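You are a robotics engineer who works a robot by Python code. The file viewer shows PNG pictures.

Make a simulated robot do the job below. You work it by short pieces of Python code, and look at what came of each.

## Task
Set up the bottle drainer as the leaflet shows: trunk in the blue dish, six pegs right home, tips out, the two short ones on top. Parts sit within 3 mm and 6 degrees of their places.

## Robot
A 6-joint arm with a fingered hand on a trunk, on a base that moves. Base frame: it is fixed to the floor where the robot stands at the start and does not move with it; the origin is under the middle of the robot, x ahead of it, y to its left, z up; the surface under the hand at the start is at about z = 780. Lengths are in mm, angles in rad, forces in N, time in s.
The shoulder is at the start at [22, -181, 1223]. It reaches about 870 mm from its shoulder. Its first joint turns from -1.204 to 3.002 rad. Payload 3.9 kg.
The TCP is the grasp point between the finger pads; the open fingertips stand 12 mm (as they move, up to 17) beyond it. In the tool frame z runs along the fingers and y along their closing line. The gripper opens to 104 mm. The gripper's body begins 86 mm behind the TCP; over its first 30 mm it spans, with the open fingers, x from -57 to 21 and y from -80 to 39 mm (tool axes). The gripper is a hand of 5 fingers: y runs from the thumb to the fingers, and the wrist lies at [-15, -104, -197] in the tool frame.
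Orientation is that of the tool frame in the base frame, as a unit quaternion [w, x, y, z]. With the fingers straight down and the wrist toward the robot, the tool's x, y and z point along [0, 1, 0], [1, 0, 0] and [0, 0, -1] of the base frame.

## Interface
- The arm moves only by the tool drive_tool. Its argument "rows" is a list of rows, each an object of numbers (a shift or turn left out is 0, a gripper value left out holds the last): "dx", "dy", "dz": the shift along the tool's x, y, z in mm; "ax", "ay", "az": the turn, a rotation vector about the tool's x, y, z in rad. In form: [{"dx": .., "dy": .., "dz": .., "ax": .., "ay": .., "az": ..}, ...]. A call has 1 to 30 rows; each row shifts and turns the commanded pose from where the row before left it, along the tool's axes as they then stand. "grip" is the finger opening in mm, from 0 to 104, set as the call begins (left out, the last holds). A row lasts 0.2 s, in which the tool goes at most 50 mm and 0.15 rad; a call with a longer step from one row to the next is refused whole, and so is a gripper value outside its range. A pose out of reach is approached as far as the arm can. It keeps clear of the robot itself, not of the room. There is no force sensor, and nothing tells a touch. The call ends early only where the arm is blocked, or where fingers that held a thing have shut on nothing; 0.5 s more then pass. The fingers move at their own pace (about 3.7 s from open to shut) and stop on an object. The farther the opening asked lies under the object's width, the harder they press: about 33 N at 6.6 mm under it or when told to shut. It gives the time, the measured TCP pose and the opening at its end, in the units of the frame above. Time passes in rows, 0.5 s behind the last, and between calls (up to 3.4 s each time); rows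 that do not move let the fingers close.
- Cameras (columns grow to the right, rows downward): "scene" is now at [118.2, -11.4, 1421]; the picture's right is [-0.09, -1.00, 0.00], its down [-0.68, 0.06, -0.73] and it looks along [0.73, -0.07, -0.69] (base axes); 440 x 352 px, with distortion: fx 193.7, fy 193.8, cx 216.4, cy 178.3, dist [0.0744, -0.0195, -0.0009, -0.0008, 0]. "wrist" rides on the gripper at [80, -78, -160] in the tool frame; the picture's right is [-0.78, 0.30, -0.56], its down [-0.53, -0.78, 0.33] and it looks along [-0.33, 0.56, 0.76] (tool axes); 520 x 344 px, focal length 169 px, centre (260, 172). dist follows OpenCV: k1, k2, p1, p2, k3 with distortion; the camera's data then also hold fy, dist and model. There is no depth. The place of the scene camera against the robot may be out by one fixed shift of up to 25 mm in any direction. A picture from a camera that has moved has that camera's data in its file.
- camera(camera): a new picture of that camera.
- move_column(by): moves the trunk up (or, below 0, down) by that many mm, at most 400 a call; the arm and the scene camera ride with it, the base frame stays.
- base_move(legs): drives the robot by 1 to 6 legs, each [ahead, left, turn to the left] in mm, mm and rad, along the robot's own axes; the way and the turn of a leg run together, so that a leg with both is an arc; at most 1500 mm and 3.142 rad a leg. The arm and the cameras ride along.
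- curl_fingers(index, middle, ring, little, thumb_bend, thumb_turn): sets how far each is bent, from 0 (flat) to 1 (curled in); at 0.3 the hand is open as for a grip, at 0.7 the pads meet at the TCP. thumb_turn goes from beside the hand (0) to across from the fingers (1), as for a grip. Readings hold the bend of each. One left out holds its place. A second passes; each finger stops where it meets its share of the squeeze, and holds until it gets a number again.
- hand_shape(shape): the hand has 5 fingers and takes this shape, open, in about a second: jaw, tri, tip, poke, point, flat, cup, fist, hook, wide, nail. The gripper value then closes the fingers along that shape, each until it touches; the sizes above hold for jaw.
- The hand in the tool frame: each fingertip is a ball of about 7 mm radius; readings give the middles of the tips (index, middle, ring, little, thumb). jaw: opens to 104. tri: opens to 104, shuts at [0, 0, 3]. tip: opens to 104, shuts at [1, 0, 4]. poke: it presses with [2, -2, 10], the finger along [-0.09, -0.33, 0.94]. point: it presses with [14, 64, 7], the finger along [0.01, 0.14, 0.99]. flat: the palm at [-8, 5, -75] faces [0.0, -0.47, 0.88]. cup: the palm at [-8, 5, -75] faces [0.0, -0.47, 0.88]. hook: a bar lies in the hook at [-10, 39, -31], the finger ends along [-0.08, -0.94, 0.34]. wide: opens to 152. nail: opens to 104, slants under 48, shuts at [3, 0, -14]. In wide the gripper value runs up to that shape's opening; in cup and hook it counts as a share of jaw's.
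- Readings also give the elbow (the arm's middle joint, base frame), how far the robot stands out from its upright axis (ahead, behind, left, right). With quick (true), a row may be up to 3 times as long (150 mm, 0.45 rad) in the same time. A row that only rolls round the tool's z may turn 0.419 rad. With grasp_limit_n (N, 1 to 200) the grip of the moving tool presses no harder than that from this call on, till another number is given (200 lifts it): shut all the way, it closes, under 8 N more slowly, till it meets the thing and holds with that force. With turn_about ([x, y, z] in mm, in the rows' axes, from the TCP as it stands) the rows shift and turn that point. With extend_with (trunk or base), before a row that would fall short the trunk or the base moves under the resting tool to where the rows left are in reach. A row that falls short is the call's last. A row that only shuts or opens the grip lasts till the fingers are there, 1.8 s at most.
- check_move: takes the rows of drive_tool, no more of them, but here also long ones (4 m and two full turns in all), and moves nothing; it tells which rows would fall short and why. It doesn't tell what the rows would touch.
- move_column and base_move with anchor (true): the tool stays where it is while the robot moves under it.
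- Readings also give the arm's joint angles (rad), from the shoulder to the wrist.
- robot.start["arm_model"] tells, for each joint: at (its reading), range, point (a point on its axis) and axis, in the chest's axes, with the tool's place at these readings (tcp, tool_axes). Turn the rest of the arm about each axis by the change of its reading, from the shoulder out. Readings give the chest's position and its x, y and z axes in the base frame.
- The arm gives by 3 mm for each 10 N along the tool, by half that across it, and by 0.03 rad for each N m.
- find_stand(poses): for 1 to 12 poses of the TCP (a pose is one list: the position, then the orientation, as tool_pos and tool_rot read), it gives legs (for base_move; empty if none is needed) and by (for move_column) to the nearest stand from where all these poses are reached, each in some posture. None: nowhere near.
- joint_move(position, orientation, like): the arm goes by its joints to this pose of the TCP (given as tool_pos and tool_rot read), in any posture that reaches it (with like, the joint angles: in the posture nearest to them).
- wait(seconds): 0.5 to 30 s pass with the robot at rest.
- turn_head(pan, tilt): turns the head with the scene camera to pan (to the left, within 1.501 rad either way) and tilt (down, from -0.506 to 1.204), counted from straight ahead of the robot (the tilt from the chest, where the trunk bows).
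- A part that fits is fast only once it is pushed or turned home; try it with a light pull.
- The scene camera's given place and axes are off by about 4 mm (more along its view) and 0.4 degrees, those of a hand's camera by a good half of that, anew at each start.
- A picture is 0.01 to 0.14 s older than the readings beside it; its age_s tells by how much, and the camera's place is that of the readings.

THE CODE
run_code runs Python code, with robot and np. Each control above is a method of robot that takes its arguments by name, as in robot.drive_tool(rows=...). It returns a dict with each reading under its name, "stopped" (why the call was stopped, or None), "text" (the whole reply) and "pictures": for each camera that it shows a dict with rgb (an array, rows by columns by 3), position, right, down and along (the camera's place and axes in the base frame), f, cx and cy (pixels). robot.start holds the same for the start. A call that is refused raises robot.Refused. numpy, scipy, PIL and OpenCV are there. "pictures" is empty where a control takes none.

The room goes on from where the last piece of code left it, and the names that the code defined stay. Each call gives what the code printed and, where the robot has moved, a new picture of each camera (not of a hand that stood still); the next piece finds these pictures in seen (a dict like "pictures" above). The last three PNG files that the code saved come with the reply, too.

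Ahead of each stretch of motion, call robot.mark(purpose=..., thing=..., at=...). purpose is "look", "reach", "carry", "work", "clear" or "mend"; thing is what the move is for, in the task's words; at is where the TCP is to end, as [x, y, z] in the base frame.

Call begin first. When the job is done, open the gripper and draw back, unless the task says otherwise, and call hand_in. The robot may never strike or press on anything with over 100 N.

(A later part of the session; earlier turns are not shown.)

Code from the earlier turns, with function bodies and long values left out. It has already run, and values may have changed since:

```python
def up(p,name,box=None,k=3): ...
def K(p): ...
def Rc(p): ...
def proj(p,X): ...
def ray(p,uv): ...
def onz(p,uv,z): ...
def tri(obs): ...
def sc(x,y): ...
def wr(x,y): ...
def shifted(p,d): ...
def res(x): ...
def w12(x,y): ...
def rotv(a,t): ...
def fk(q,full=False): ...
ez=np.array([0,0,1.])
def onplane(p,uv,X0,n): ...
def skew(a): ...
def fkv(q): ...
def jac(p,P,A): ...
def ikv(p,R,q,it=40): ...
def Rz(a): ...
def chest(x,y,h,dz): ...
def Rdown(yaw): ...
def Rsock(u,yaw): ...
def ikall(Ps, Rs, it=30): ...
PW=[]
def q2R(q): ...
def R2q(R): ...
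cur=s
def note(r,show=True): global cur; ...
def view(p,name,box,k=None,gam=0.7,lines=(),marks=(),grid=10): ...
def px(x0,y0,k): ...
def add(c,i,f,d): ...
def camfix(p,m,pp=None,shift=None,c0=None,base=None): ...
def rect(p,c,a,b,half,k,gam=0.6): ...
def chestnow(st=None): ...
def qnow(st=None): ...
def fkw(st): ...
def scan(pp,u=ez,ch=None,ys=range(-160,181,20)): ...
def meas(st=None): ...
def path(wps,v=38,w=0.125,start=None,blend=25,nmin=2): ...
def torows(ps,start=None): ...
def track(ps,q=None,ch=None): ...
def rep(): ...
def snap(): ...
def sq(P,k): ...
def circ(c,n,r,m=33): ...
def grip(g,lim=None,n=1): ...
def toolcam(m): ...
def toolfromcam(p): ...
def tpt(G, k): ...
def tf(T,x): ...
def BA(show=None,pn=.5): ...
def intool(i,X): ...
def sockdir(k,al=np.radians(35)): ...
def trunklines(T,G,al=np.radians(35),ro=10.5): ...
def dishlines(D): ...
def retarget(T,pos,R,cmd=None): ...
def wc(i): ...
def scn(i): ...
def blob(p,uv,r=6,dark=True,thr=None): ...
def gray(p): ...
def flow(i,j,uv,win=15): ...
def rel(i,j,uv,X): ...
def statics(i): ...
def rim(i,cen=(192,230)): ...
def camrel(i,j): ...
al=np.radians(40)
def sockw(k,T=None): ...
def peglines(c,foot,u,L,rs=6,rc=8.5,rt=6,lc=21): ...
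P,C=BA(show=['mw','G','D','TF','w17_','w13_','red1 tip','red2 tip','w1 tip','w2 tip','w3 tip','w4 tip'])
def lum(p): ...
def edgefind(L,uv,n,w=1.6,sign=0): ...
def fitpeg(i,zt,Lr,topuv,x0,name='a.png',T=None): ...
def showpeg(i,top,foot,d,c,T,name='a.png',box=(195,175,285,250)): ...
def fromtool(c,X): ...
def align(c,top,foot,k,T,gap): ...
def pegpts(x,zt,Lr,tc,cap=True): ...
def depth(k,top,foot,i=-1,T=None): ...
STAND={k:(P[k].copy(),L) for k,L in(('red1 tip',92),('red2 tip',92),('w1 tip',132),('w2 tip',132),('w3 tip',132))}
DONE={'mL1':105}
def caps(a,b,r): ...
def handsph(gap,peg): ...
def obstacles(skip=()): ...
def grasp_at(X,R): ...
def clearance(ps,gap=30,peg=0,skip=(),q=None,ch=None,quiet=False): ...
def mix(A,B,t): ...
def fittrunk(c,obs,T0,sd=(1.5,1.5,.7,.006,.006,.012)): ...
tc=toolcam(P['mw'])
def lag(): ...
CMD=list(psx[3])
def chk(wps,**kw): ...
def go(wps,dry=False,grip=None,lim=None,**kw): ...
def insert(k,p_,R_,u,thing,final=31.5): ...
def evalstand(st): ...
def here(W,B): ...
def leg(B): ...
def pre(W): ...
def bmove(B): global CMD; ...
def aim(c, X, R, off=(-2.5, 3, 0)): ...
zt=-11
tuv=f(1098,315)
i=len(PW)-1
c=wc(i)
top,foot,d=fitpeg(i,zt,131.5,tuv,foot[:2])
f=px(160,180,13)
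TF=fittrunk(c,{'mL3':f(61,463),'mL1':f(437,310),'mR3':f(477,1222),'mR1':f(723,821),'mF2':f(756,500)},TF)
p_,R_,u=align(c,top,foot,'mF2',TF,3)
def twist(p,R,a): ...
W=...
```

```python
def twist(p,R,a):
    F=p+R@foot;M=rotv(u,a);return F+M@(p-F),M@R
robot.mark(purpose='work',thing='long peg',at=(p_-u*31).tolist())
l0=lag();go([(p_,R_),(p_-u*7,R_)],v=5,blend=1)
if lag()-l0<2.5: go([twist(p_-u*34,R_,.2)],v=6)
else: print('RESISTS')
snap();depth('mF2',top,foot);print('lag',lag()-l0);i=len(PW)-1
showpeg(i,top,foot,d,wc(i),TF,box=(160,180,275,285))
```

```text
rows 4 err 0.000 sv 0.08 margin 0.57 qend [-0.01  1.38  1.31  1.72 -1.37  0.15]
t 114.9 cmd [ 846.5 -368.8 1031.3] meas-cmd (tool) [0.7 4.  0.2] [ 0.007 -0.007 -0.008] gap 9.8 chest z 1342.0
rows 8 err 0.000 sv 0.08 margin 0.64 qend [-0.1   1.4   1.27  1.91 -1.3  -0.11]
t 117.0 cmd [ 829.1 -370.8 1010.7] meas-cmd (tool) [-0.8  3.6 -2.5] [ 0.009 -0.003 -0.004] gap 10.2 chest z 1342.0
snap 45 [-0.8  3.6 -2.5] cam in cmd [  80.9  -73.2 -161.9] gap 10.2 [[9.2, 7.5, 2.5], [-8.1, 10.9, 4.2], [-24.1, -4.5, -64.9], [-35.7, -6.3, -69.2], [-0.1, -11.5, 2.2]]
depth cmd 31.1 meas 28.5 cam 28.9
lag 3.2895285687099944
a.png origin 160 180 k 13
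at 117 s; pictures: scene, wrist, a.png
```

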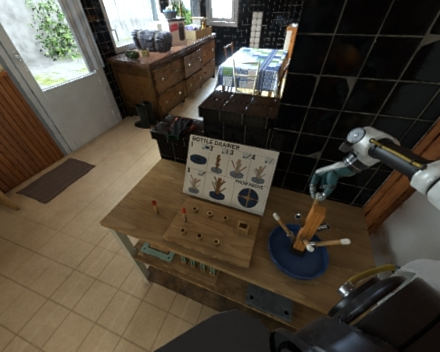

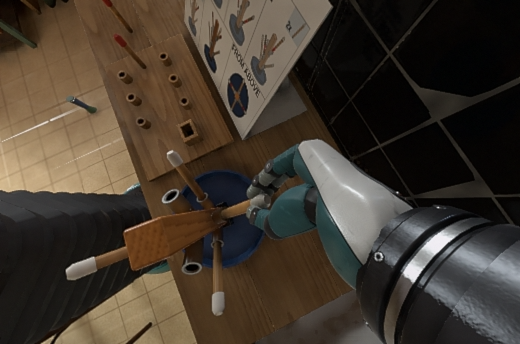

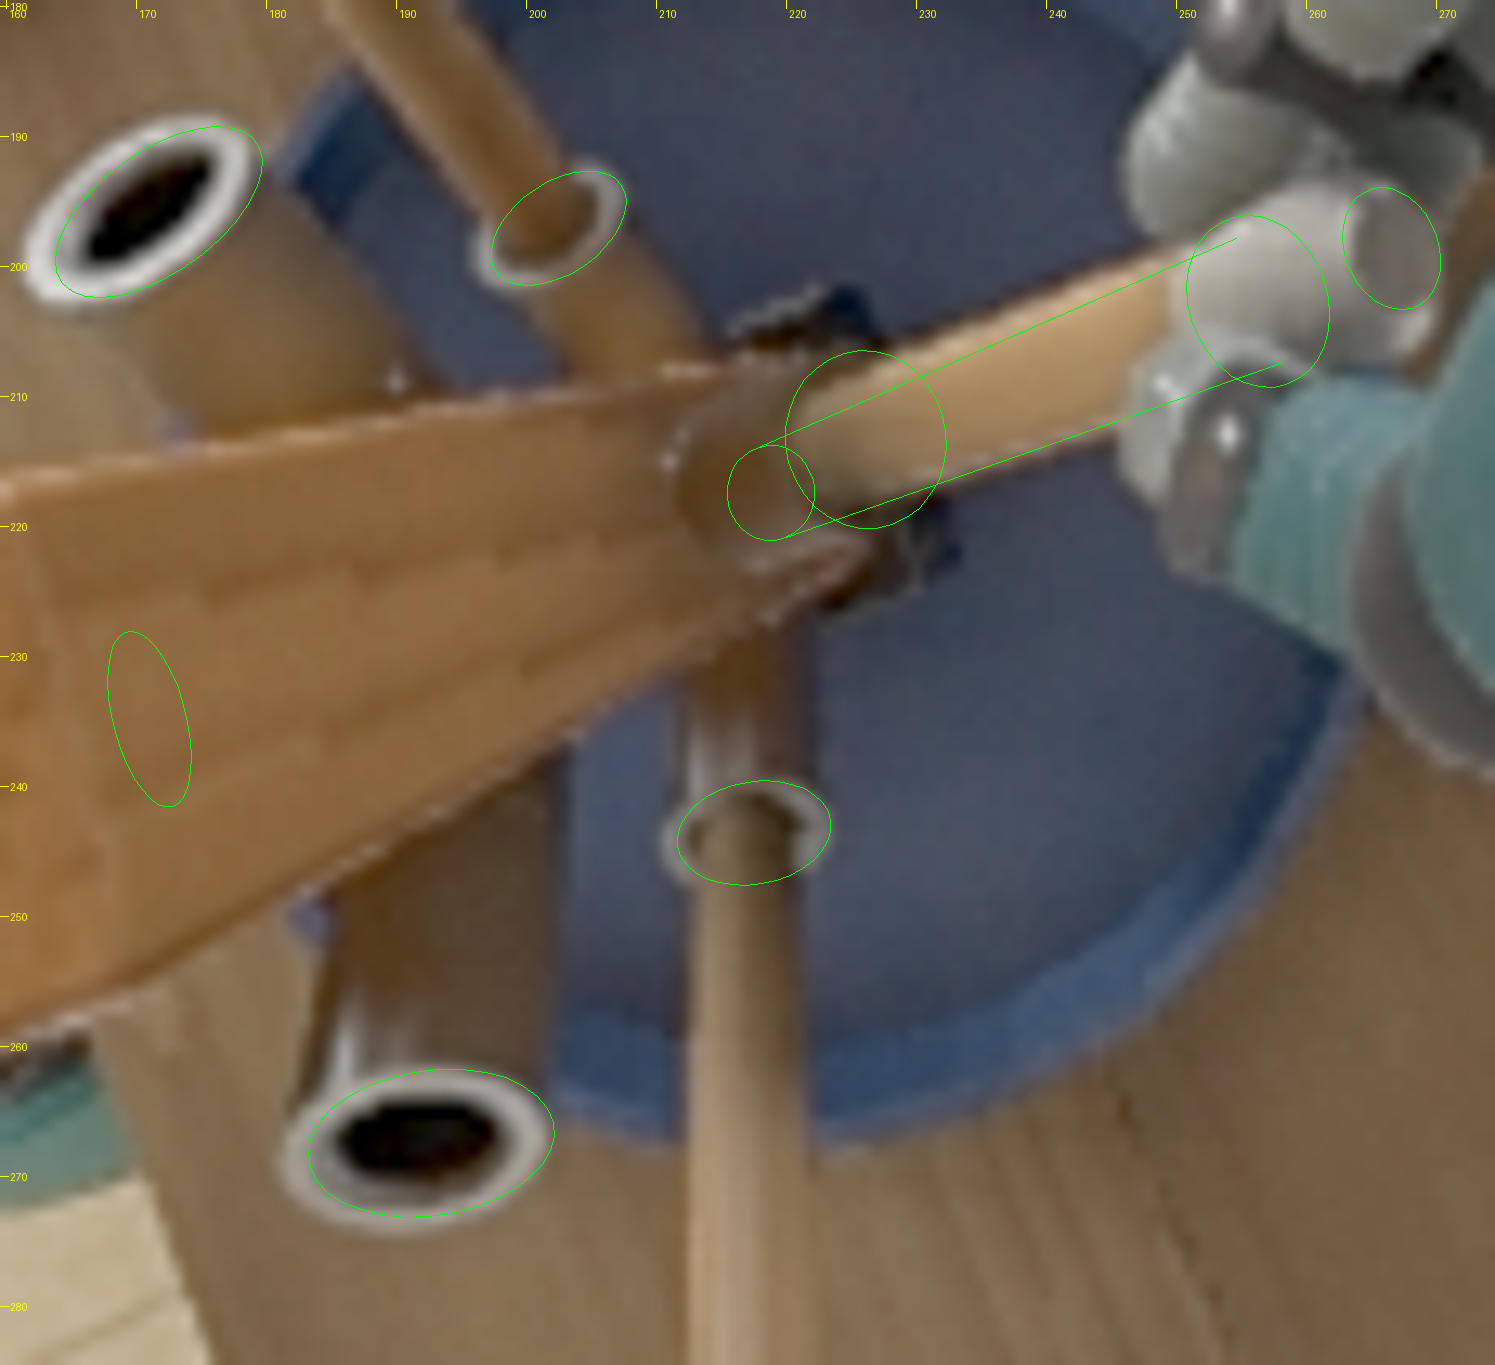

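```python
DONE['mF2']=105;TF=np.array([731.8,-371.2,823.5,0,.002,.045])
mL,uL=sockw('mL3');mR,uR=sockw('mR3');mF,uF=sockw('mF2')
def plans(yg1,yg2,yl,yr):
    R1_=Rdown(np.radians(yg1));R2_=Rdown(np.radians(yg2));g1=P['red1 tip'];g2=P['red2 tip'];RL=Rsock(uL,np.radians(yl));RR=Rsock(uR,np.radians(yr))
    a=[(g1,R1_),(g1+[0,0,45],R1_),(np.array([725,130,950]),mix(R1_,RL,.15)),(np.array([730,-80,1040]),mix(R1_,RL,.6)),(mL+uL*118,RL),(mL+uL*95,RL)]
    b=[(g2,R2_),(g2+[0,0,55],R2_),(np.array([720,-100,1020]),mix(R2_,RR,.35)),(np.array([795,-300,1115]),mix(R2_,RR,.65)),(np.array([795,-460,1115]),mix(R2_,RR,.9)),(mR+uR*118,RR),(mR+uR*95,RR)]
    return a,b
def q_at(p,R,ch):
    mg,q=ikall((ch[1].T@(p-ch[0]))[None],(ch[1].T@R)[None])[0];return q[0]
for Cst,ys in(((98,-25,.48),(90,75,0,-70)),((55,-75,.56),(65,55,0,-70)),((70,-10,.44),(80,65,0,-45)),((60,-40,.5),(70,60,0,-60))):
    print(Cst);ch=chest(*Cst,0);a,b=plans(*ys)
    for W,k,mm,uu in((a,'red1 tip',mL,uL),(b,'red2 tip',mR,uR)):
        s0=(W[0][0]+[0,0,50],W[0][1]);q=q_at(*s0,ch)
        tr=clearance(path(W,v=36,blend=20,start=s0),10,82,[k],q=q,ch=ch);t2=track(path([(mm+uu*48,W[-1][1])],v=8,start=W[-1]),tr[-1,:6],ch);print('  ',tr[2,:6].round(2),t2[0].round(2),t2[-1,6:].round(2))
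```

```text
(98, -25, 0.48)
22 rows; err 0.000 sv 0.23 margin 0.15 maxdq 0.14 [('table', (-1, 2)), ('mL3', (5, 21)), ('trunk', (25, 21)), ('pegmL1', (40, 18)), ('mR3', (70, 21))]
   [ 0.73 -0.24  0.86  0.36 -1.24 -1.02] [ 0.34  0.41  1.71 -0.42 -1.6   0.07  0.    0.39  0.41] [0.   0.37 0.5 ]
27 rows; err 1.494 sv 0.00 margin 0.00 maxdq 1.15 [('mR3', (5, 26)), ('table', (11, 2)), ('right', (19, 26)), ('trunk', (22, 20)), ('pegmF2', (55, 21))]
   [ 0.41 -0.01  1.44  0.46 -1.41 -0.8 ] [ 2.58  1.34  0.03 -0.82 -1.3   0.95  1.5   0.    0.  ] [1.65 0.   0.  ]
(55, -75, 0.56)
22 rows; err 0.000 sv 0.16 margin 0.16 maxdq 0.15 [('table', (-2, 2)), ('mL3', (5, 21)), ('trunk', (25, 21)), ('pegmL1', (39, 18)), ('mR3', (70, 21))]
   [ 0.84 -0.23  0.6   0.14 -0.87 -0.5 ] [ 0.45  0.39  1.54 -0.47 -1.57  0.11  0.    0.41  0.44] [0.   0.39 0.52]
26 rows; err 1.509 sv 0.00 margin 0.00 maxdq 1.32 [('right', (4, 25)), ('mR3', (5, 25)), ('table', (10, 2)), ('trunk', (23, 20)), ('pegmF2', (54, 20))]
   [ 0.48 -0.04  1.29  0.21 -1.18 -0.41] [ 2.57  1.32  0.03 -0.82 -1.28  1.03  1.51  0.    0.  ] [1.67 0.   0.  ]
(70, -10, 0.44)
22 rows; err 0.000 sv 0.21 margin 0.15 maxdq 0.15 [('table', (-2, 2)), ('mL3', (5, 21)), ('trunk', (25, 21)), ('pegmL1', (39, 18)), ('mR3', (70, 21))]
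   [ 0.76 -0.24  0.78  0.32 -1.13 -0.9 ] [ 0.44  0.38  1.56 -0.43 -1.5   0.03  0.    0.41  0.51] [0.   0.39 0.6 ]
26 rows; err 0.180 sv 0.00 margin 0.03 maxdq 0.40 [('mR3', (5, 25)), ('table', (10, 2)), ('trunk', (24, 20)), ('pegmF2', (53, 20)), ('pegmR1', (55, 25))]
   [ 0.46 -0.02  1.36  0.38 -1.32 -0.69] [ 1.35  0.99  0.05  0.58 -1.27  0.3   0.    0.07  0.02] [1.98 0.   0.  ]
(60, -40, 0.5)
22 rows; err 0.000 sv 0.21 margin 0.15 maxdq 0.14 [('table', (-2, 2)), ('mL3', (5, 21)), ('trunk', (25, 21)), ('pegmL1', (39, 18)), ('mR3', (70, 21))]
   [ 0.77 -0.24  0.74  0.21 -1.   -0.67] [ 0.45  0.39  1.54 -0.45 -1.53  0.07  0.    0.4   0.48] [0.   0.39 0.56]
26 rows; err 1.573 sv 0.00 margin 0.00 maxdq 0.73 [('mR3', (5, 25)), ('right', (5, 25)), ('table', (10, 2)), ('trunk', (23, 20)), ('pegmF2', (53, 20))]
   [ 0.47 -0.03  1.33  0.31 -1.25 -0.56] [ 2.64  1.37  0.03 -0.83 -1.21  0.83  1.58  0.    0.  ] [1.72 0.   0.  ]
at 117 s; pictures: none, as the robot has not moved
```

```python
Rg=Rdown(np.radians(80));g=P['red2 tip'].copy();R0=CMD[1]
W1=[(CMD[0]+uF*48,R0),(np.array([845,-260,1050]),mix(R0,Rg,.25)),(np.array([740,-60,990]),mix(R0,Rg,.8)),(g+[5,-10,70],Rg),(g+[0,0,35],Rg)]
tr=clearance(path(W1,v=38,blend=20));print(tr[::2].round(2));pre(W1+[(g,Rg),(g+[0,0,50],Rg),(g+[20,-20,110],Rg)])
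up_=(g+[20,-20,110],Rg);qu=track(path([up_],start=W1[-1]),tr[-1,:6])[-1,:6];a_=cur['robot x, y, heading'];res_=[]
for y in(-150,-100,-50,0,50):
  for h in(0,.1,.2,.3,.4):
    for dd in(370,420,470):
      for yr in(-60,-40,-20):
        Dst=(525-.1336*y-dd,y,h);M=Rz(h-a_[2]);s0=(M@(up_[0]-[a_[0],a_[1],0])+[Dst[0],Dst[1],0],M@Rg);RR=Rsock(uR,np.radians(yr))
        if s0[0][1]<-170:continue
        W=[(np.array([790,-300,1115]),mix(s0[1],RR,.5)),(np.array([790,-460,1115]),mix(s0[1],RR,.85)),(mR+uR*118,RR),(mR+uR*48,RR)]
        t_=track(path(W,v=40,blend=20,start=s0),qu,chest(*Dst,0));res_.append((round(min(t_[:,7].min()*2,t_[:,8].min())-10*t_[:,6].max(),2),np.round(Dst,2),yr,s0[0].round()))
res_.sort(key=lambda a:-a[0])
for r_ in res_[:10]:print(r_)
```

```text
19 rows; err 0.000 sv 0.09 margin 0.31 maxdq 0.17 [('pegmF2', (-2, 0)), ('red2 tip', (16, 18)), ('pegmN2', (31, 10)), ('trunk', (49, 9)), ('mR3', (73, 0))]
[[-0.05  1.38  1.25  1.87 -1.34 -0.1   0.    0.09  0.66]
 [ 0.27  1.24  1.17  1.62 -1.57 -0.09  0.    0.12  0.44]
 [ 0.34  1.12  1.35  1.47 -1.55 -0.02  0.    0.16  0.46]
 [ 0.34  0.99  1.53  1.31 -1.51  0.02  0.    0.21  0.5 ]
 [ 0.35  0.8   1.65  1.09 -1.52 -0.01  0.    0.27  0.49]
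 [ 0.39  0.55  1.7   0.83 -1.55 -0.11  0.    0.35  0.46]
 [ 0.42  0.31  1.67  0.58 -1.54 -0.24  0.    0.42  0.46]
 [ 0.46  0.09  1.59  0.36 -1.48 -0.35  0.    0.47  0.49]
 [ 0.48 -0.08  1.45  0.2  -1.35 -0.43  0.    0.47  0.33]
 [ 0.48 -0.09  1.37  0.18 -1.26 -0.44  0.    0.45  0.31]]
every row is in reach

(np.float64(0.39), array([ 118.36, -100.  ,    0.2 ]), -20, array([ 718., -153.,  981.]))
(np.float64(0.38), array([  75.04, -150.  ,    0.3 ]), -40, array([ 677., -142.,  981.]))
(np.float64(0.38), array([  75.04, -150.  ,    0.3 ]), -20, array([ 677., -142.,  981.]))
(np.float64(0.37), array([ 118.36, -100.  ,    0.2 ]), -40, array([ 718., -153.,  981.]))
(np.float64(0.37), array([161.68, -50.  ,   0.1 ]), -20, array([ 753., -162.,  981.]))
(np.float64(0.36), array([  75.04, -150.  ,    0.4 ]), -40, array([673., -82., 981.]))
(np.float64(0.36), array([ 168.36, -100.  ,    0.2 ]), -20, array([ 768., -153.,  981.]))
(np.float64(0.36), array([ 118.36, -100.  ,    0.3 ]), -40, array([720., -92., 981.]))
(np.float64(0.35), array([161.68, -50.  ,   0.2 ]), -20, array([ 761., -103.,  981.]))
(np.float64(0.34), array([ 125.04, -150.  ,    0.3 ]), -40, array([ 727., -142.,  981.]))
at 117 s; pictures: scene, wrist
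```

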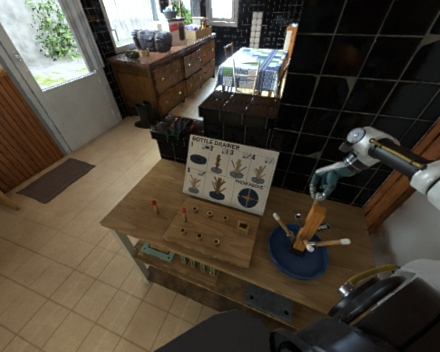

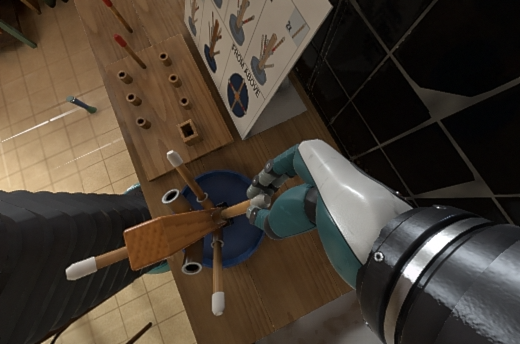

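```python
W1=[(CMD[0]+uF*48,R0),(np.array([845,-260,1075]),mix(R0,Rg,.25)),(np.array([760,-60,1040]),mix(R0,Rg,.75)),(g+[8,-10,85],Rg),(g+[0,0,38],Rg)]
tr=clearance(path(W1,v=38,blend=20));assert tr[:,8].min()>.1 and chk(W1,v=38,blend=20)
robot.mark(purpose='clear',thing='long peg',at=W1[0][0].tolist())
go([(CMD[0]+uF*2,CMD[1])],v=8,nmin=1)
grip(34)
snap();iF=len(PW)-1
robot.mark(purpose='reach',thing='short peg',at=g.tolist())
go(W1,v=38,blend=20)
snap();i=len(PW)-1;c=wc(i);Ls=[]
for k,(X,L) in STAND.items():Ls+=peglines(c,X-ez*(L-12),ez,L-1,7,8.5,5.5,21)
view(c,'a.png',(190,130,310,250),9,gam=.6,lines=Ls)
c=wc(iF);view(c,'b.png',(55,140,285,325),6,gam=.6,lines=sum([peglines(c,*sockw(k),104,7,8.5,5.5,21) for k in DONE],[]))
```

```text
20 rows; err 0.000 sv 0.09 margin 0.31 maxdq 0.17 [('pegmF2', (-2, 0)), ('red2 tip', (19, 19)), ('pegmN2', (43, 10)), ('trunk', (53, 0)), ('mR3', (73, 0))]
every row is in reach

rows 2 err 0.000 sv 0.09 margin 0.70 qend [-0.09  1.39  1.27  1.9  -1.31 -0.1 ]
t 117.8 cmd [ 830.4 -370.7 1012.2] meas-cmd (tool) [-0.5  3.5 -0.5] [ 0.007 -0.003 -0.005] gap 10.2 chest z 1342.0
None [[8.5, 24.5, 3.7], [-8.6, 23.4, 3.9], [-25.3, -7.4, -56.0], [-35.8, -8.3, -63.3], [-0.3, -25.0, 2.0]]
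t 119.3 cmd [ 830.4 -370.7 1012.2] meas-cmd (tool) [-0.7  3.5 -0.3] [ 0.007 -0.003 -0.005] gap 36.2 chest z 1342.0
snap 46 [-0.7  3.5 -0.3] cam in cmd [  80.6  -74.2 -159.8] gap 36.2 [[8.5, 24.5, 3.7], [-8.6, 23.4, 3.9], [-25.3, -7.4, -56.0], [-35.8, -8.3, -63.3], [-0.3, -25.0, 2.0]]
rows 20 err 0.000 sv 0.10 margin 0.31 qend [ 0.48 -0.09  1.37  0.18 -1.27 -0.44]
t 124.6 cmd [641.2  92.4 909.1] meas-cmd (tool) [2.  1.5 2.1] [ 0.     0.004 -0.006] gap 36.2 chest z 1341.4
snap 47 [2.  1.5 2.1] cam in cmd [  80.7  -77.4 -159.4] gap 36.2 [[8.5, 24.5, 3.7], [-8.6, 23.4, 3.9], [-25.3, -7.4, -56.0], [-36.5, -8.5, -61.9], [-0.3, -25.0, 2.0]]
a.png origin 190 130 k 9
b.png origin 55 140 k 6
at 125 s; pictures: scene, wrist, a.png, b.png
```

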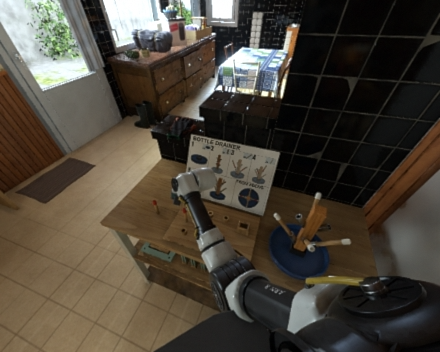

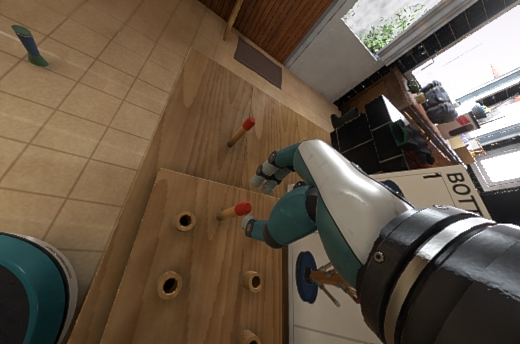

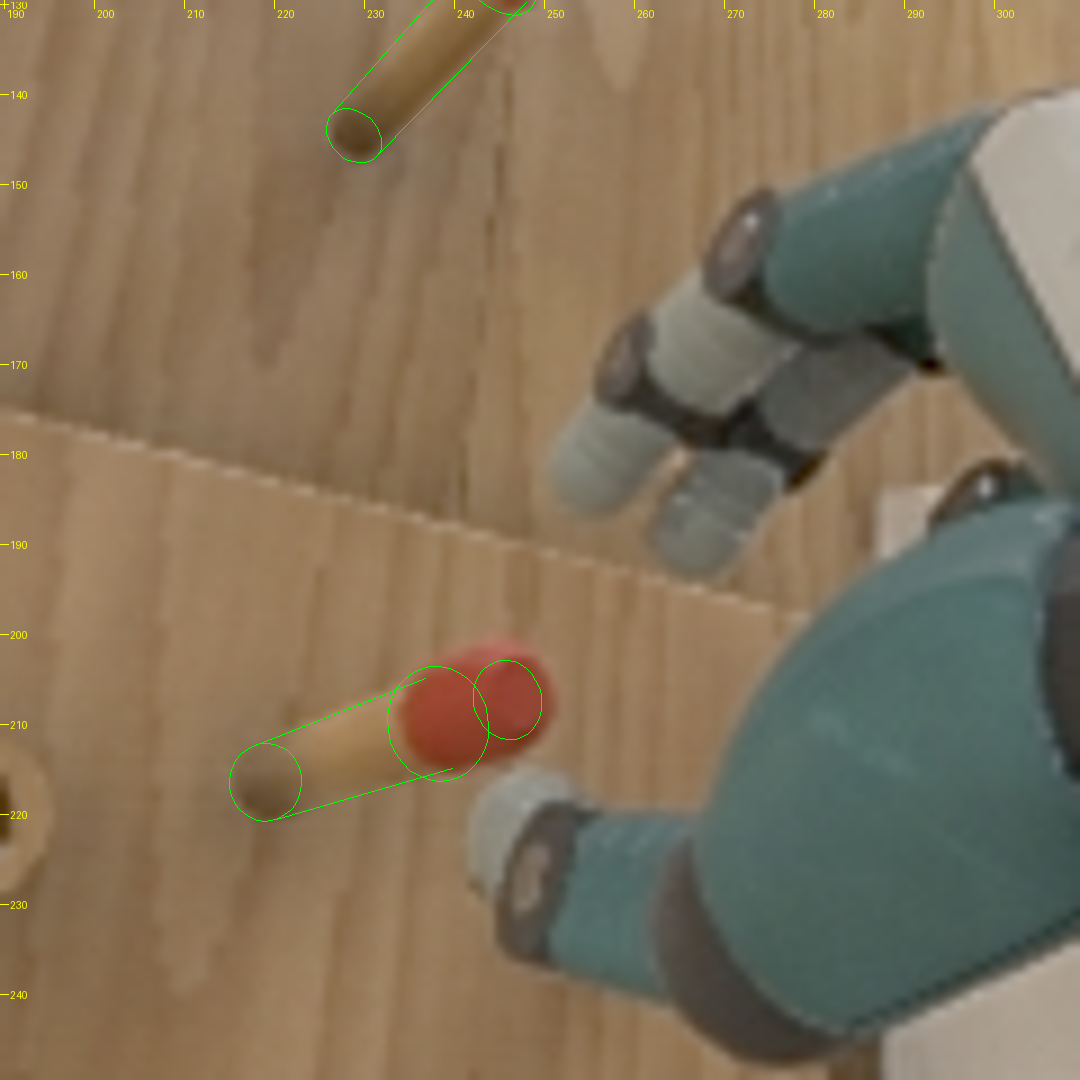

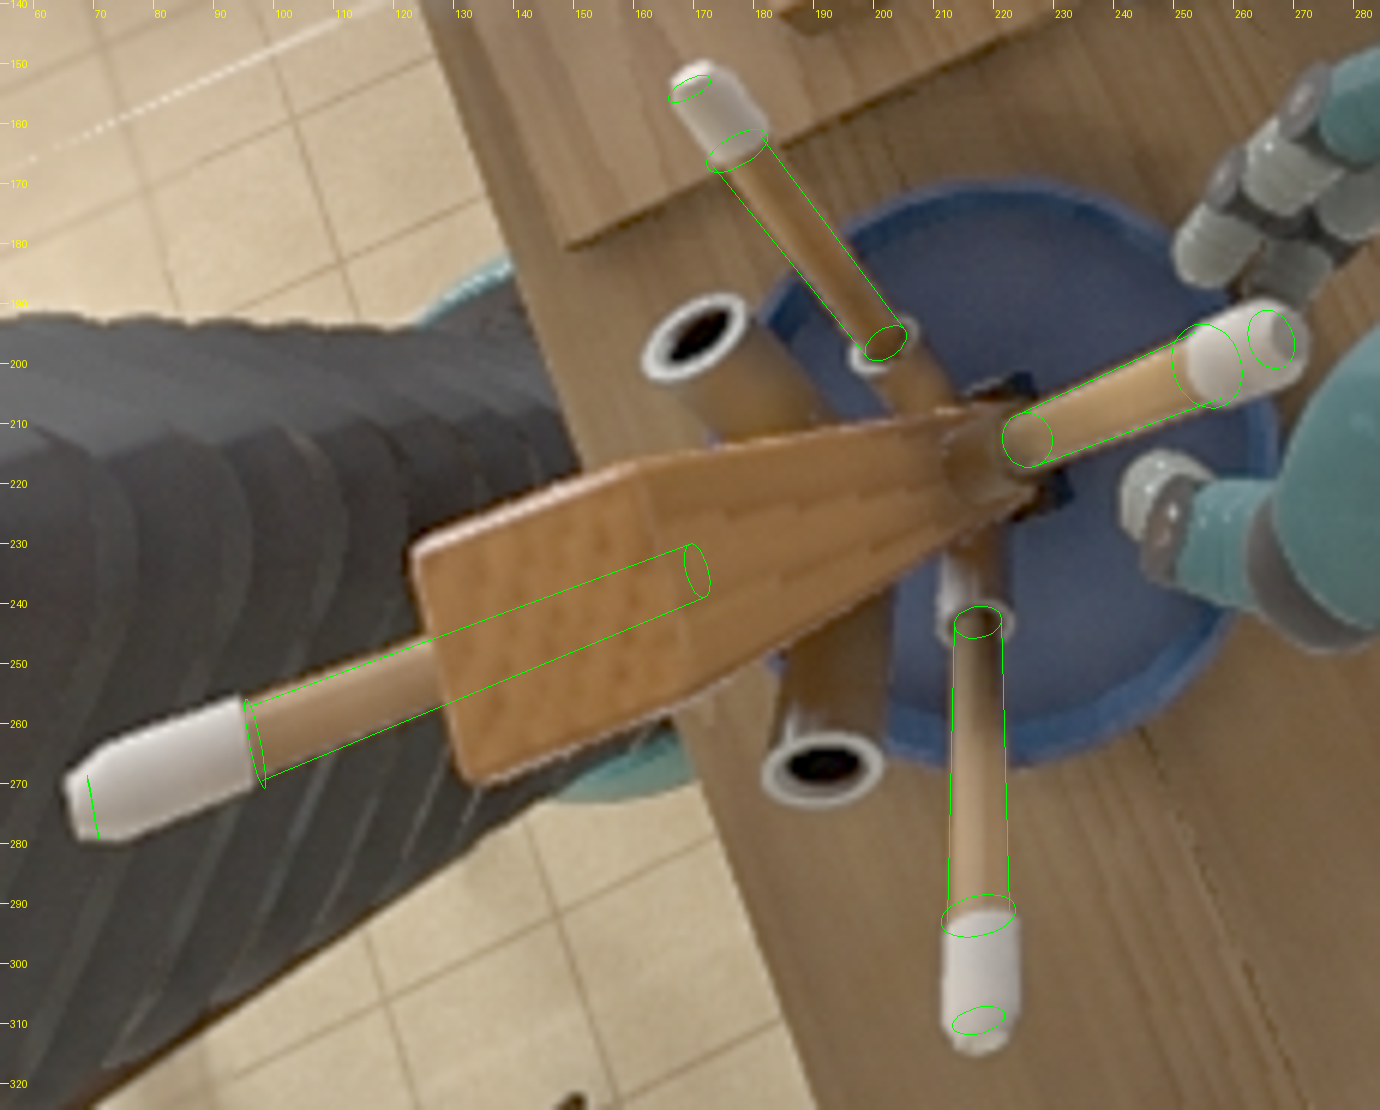

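```python
c=wc(i);X=onz(c,px(190,130,9)(474,704),P['red2 tip'][2]);print(X,P['red2 tip'])
g,Rg=aim(c,(X*2+P['red2 tip'])/3,Rdown(np.radians(80)));print(g)
go([(g+[0,0,22],Rg),(g,Rg)],v=16,blend=6,grip=29)
grip(7,13)
snap();i=len(PW)-1;print([(meas(p['st'])[0][2],toolfromcam(p)[0][2]) for p in PW[-1:]])
view(wc(i),'a.png',(200,160,300,250),10,gam=.6)
Dst=(118,-100,.24);up_=(g+[20,-20,120],Rg);a_=cur['robot x, y, heading'];M=Rz(Dst[2]-a_[2]);s0=(M@(up_[0]-[a_[0],a_[1],0])+[Dst[0],Dst[1],0],M@Rg);RR=Rsock(uR,np.radians(-30))
qu=track(path([up_]))[-1,:6]
W2=[(np.array([790,-290,1115]),mix(s0[1],RR,.5)),(np.array([790,-465,1115]),mix(s0[1],RR,.85)),(mR+uR*120,RR),(mR+uR*97,RR)]
tr=clearance(path(W2,v=34,blend=20,start=s0),10,82,['red2 tip'],q=qu,ch=chest(*Dst,0));print(s0[0],leg(Dst),tr[-1])
pre([(g+[0,0,50],Rg),up_]+here(W2+[(mR+uR*46,RR)],Dst))
L_=leg(Dst)
for t in np.linspace(.1,1,6):
    th_=L_[2]*t;dl=np.array([[np.sin(th_),-(1-np.cos(th_))],[1-np.cos(th_),np.sin(th_)]])@np.array(L_[:2])/L_[2];b=np.r_[a_[:2],0]+Rz(a_[2])@np.r_[dl,0];print(b.round(),(b+Rz(th_)@(up_[0]-[a_[0],a_[1],0])).round())
```

```text
[641.406  93.736 871.131] [641.174  92.395 871.131]
[639.227  89.751 871.555]
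rows 5 err 0.000 sv 0.43 margin 0.31 qend [ 0.45 -0.09  1.3   0.19 -1.17 -0.46]
t 126.0 cmd [639.2  89.8 871.6] meas-cmd (tool) [1.9 0.  1.4] [ 0.001  0.005 -0.008] gap 27.9 chest z 1341.4
None [[9.2, 8.5, 2.3], [-7.6, 12.9, 3.9], [-24.9, -6.7, -62.4], [-35.9, -8.6, -67.8], [-0.2, -11.7, 2.4]]
t 127.6 cmd [639.2  89.8 871.6] meas-cmd (tool) [2.4 0.4 1.5] [ 0.001  0.005 -0.008] gap 10.7 chest z 1341.4
snap 48 [2.4 0.4 1.5] cam in cmd [  82.8  -76.1 -158. ] gap 10.7 [[9.2, 8.5, 2.3], [-7.6, 12.9, 3.9], [-24.9, -6.7, -62.4], [-35.9, -8.6, -67.8], [-0.2, -11.7, 2.4]]
[(np.float64(870.1), np.float64(869.2623685732016))]
a.png origin 200 160 k 10
17 rows; err 0.000 sv 0.20 margin 0.38 maxdq 0.17 [('mR3', (7, 16)), ('trunk', (19, 10)), ('pegmL1', (51, 4)), ('pegmF2', (52, 10)), ('pegmR1', (55, 16))]
[ 715.713 -129.344  991.555] [53.854578503409705, 197.01875265185782, -0.6940000000000001] [ 0.464  0.944  1.347  1.142 -1.354  0.779  0.     0.217  0.653]
every row is in reach

[ 169. -274.    0.] [671.  52. 992.]
[ 150. -242.    0.] [689.  19. 992.]
[ 136. -208.    0.] [702. -17. 992.]
[ 125. -173.    0.] [712. -54. 992.]
[ 119. -137.    0.] [716. -91. 992.]
[ 118. -100.    0.] [ 716. -129.  992.]
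at 128 s; pictures: scene, wrist, a.png
```

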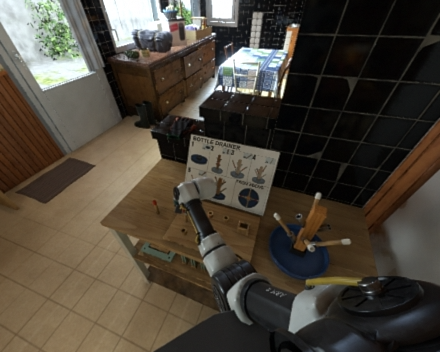

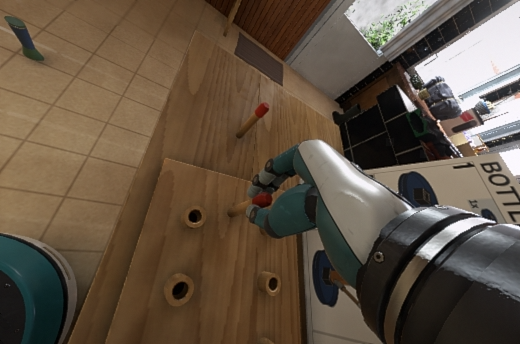

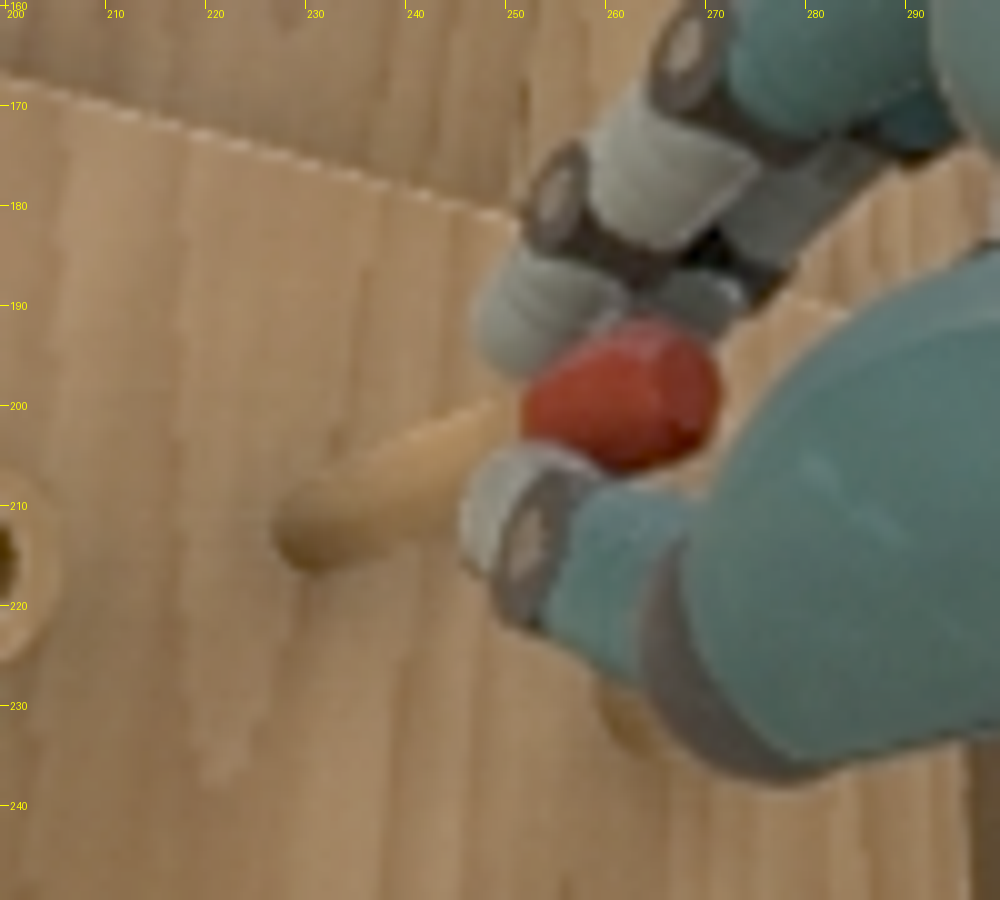

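```python
del STAND['red2 tip']
robot.mark(purpose='carry',thing='short peg',at=(mR+uR*50).tolist())
go([(g+[0,0,50],Rg),up_],v=32,blend=15)
r=bmove(Dst);assert not r['stopped']
R0=CMD[1]
W2=[(np.array([800,-290,1122]),mix(R0,RR,.5)),(np.array([800,-465,1122]),mix(R0,RR,.85)),(mR+uR*120,RR),(mR+uR*97,RR)]
tr=clearance(path(W2,v=34,blend=20),10,82)
go(W2,v=34,blend=20)
snap();i=len(PW)-1
view(wc(i),'a.png',(130,130,290,290),8,gam=.6)
view(wc(i),'b.png',(130,130,290,290),8,gam=.6,lines=trunklines(TF,P['G'],al))
```

```text
rows 7 err 0.000 sv 0.43 margin 0.31 qend [ 0.52 -0.03  1.59  0.24 -1.52 -0.38]
t 129.4 cmd [659.2  69.8 991.6] meas-cmd (tool) [2.2 0.3 1.2] [ 0.001  0.005 -0.008] gap 10.1 chest z 1341.4
{'stopped': None, 'time': 131.8, 'tool_pos': [713.6, -131.7, 990.0], 'tool_rot': [-0.003, 0.425, 0.905, 0.001], 'finger_gap': 10.1, 'joint angles': [0.52, -0.03, 0.0, 1.602, 0.241, -1.529, -0.386], 'robot x, y, heading': [118.8, -98.1, 0.236], 'chest position': [91.2, -109.0, 1342.6]}
t 131.8 cmd [ 716.4 -129.8  991.6] meas-cmd (tool) [ 0.3 -3.3  1.6] [ 0.001  0.007 -0.002] gap 10.1 chest z 1342.6
18 rows; err 0.000 sv 0.19 margin 0.38 maxdq 0.17 [('mR3', (7, 17)), ('trunk', (26, 17)), ('pegmF2', (49, 11)), ('pegmR1', (55, 17)), ('pegmL1', (56, 4))]
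rows 18 err 0.000 sv 0.19 margin 0.38 qend [ 0.47  0.94  1.35  1.14 -1.35  0.78]
t 135.9 cmd [ 737.1 -478.7 1067.1] meas-cmd (tool) [-2.4  1.   1.7] [0.003 0.003 0.002] gap 11.2 chest z 1342.0
snap 49 [-2.4  1.   1.7] cam in cmd [  79.5  -77.1 -158.3] gap 11.2 [[8.4, 9.5, 3.4], [-8.9, 12.9, 2.7], [-24.9, -4.0, -65.6], [-37.0, -5.0, -70.3], [-0.1, -12.7, 1.7]]
a.png origin 130 130 k 8
b.png origin 130 130 k 8
at 136 s; pictures: scene, wrist, a.png, b.png
```

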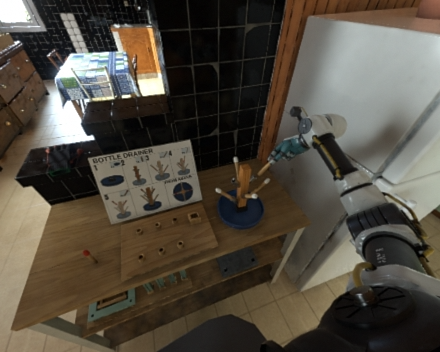

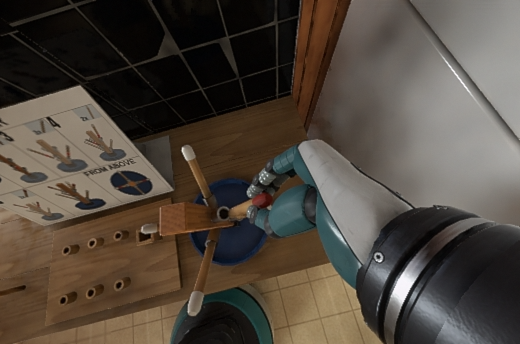

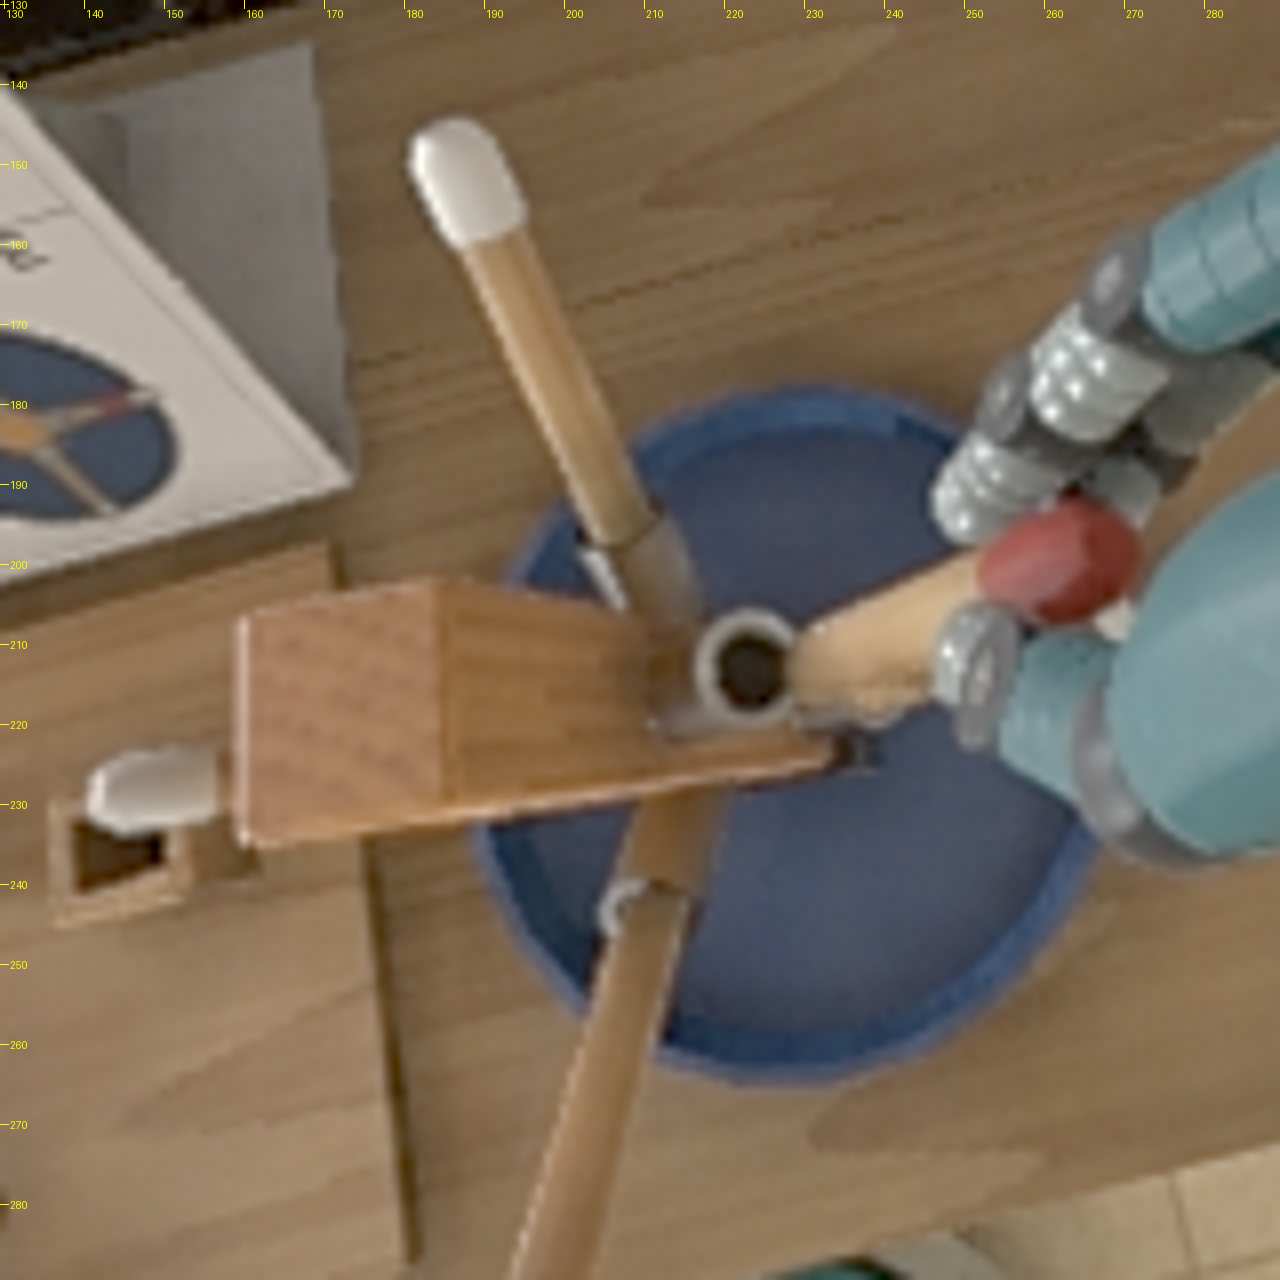

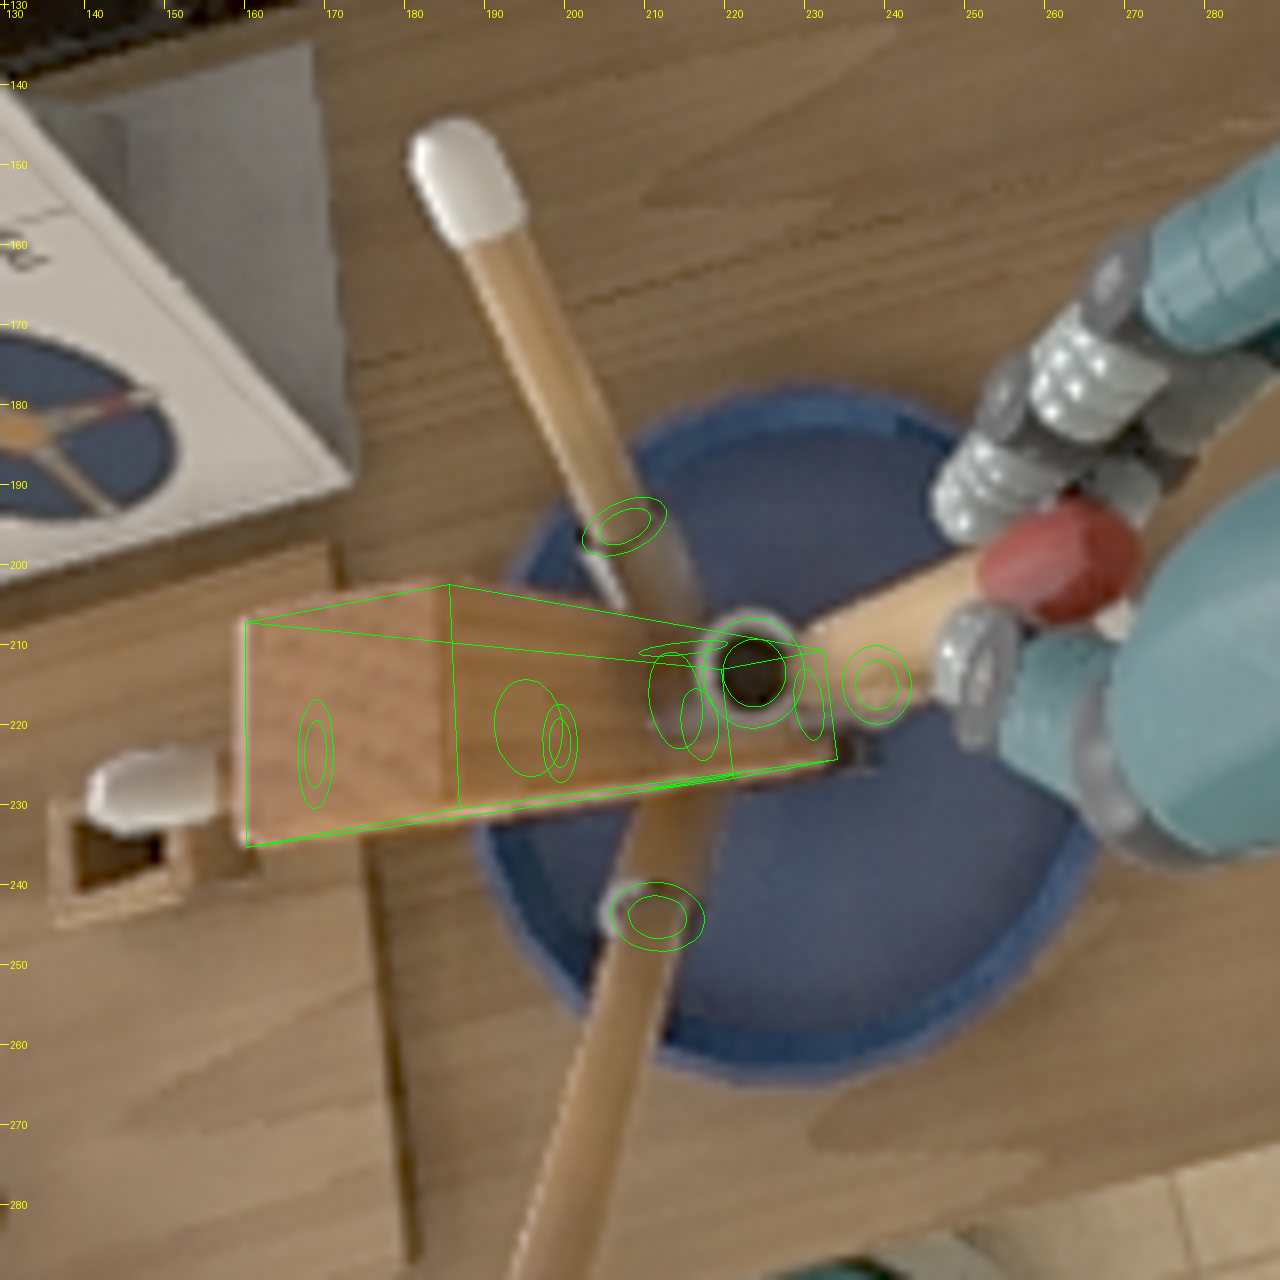

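```python
f=px(130,130,8);c=wc(i)
TF=fittrunk(c,{'mR3':f(749,668),'mN2':f(648,913),'T++':f(238,616),'T-+':f(239,846),'T+-':f(443,577)},TF)
zt=-13.2;tuv=f(1108,548)
print(fitpeg(48,zt,91.5,px(200,160,10)(685,385),onz(tc,px(200,160,10)(312,527),78.2)[:2]))
top,foot,d=fitpeg(i,zt,91.5,tuv,onz(tc,f(821,663),78.2)[:2])
showpeg(i,top,foot,d,c,TF,box=(195,180,280,240))
p_,R_,u=align(c,top,foot,'mR3',TF,5)
```

```text
trunk [ 732.856 -369.32   823.979    0.004    0.001    0.044] {'mR3': [-0.06, 0.08], 'mN2': [0.37, 0.1], 'T++': [-0.02, 0.22], 'T-+': [-0.08, -0.52], 'T+-': [-0.03, 0.24]}
peg top [ -4.5   4.8 -13.2] foot [-3.7  1.9 78.3] r 6.32 rms 0.81 endw [0.7 0.7 1.  1.  1.  1.  1.  1.  1. ]
(array([ -4.526,   4.807, -13.2  ]), array([-3.713,  1.933, 78.251]), array([ 0.009, -0.031,  0.999]))
peg top [ -4.5   4.9 -13.2] foot [-5.3  1.9 78.2] r 6.24 rms 1.1 endw [1.  1.  1.  1.  1.  1.  0.5 1.  1. ]
a.png origin 195 180 k 13
gap 17.5 lateral(tool) [-7.   1.4  0. ] angle 2.1
at 136 s; pictures: a.png
```

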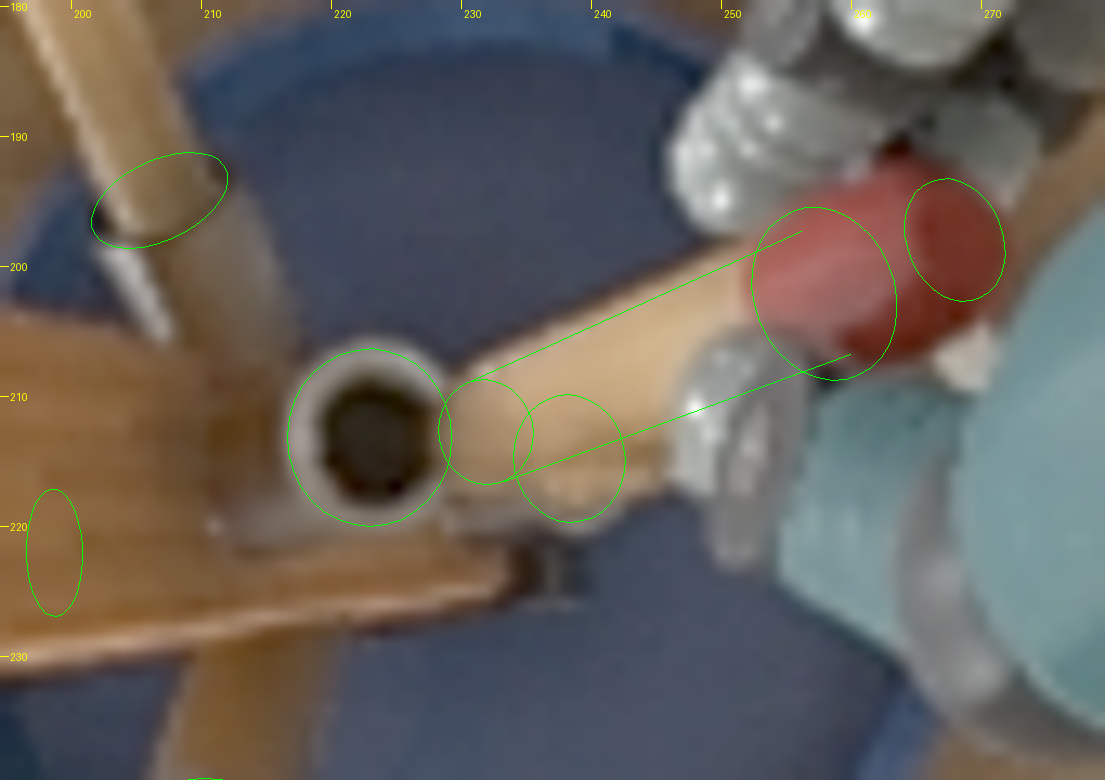

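```python
go([(p_,R_)],v=5,w=.04)
snap();i=len(PW)-1;c=wc(i)
top,foot,d=fitpeg(i,zt,91.5,tuv,foot[:2])
showpeg(i,top,foot,d,c,TF,box=(195,180,280,255))
view(c,'b.png',(195,180,280,255),13,gam=.7)
p_,R_,u=align(c,top,foot,'mR3',TF,3)
```

```text
rows 6 err 0.000 sv 0.22 margin 0.66 qend [ 0.39  0.95  1.44  1.12 -1.29  0.86]
t 137.4 cmd [ 736.3 -464.9 1062.3] meas-cmd (tool) [-2.7 -2.   1.3] [ 0.01   0.004 -0.003] gap 11.2 chest z 1342.0
snap 50 [-2.7 -2.   1.3] cam in cmd [  76.8  -78.1 -157.5] gap 11.2 [[8.4, 9.5, 3.4], [-8.9, 12.9, 2.7], [-24.9, -4.0, -65.6], [-37.0, -5.0, -70.3], [-0.1, -12.7, 1.7]]
peg top [ -4.4   5.  -13.2] foot [-5.2  1.5 78.2] r 6.26 rms 0.97 endw [1. 1. 1. 1. 1. 1. 1. 1. 1.]
a.png origin 195 180 k 13
b.png origin 195 180 k 13
gap 3.6 lateral(tool) [-2.3 -2.6 -0.1] angle 0.6
at 137 s; pictures: scene, wrist, a.png, b.png
```

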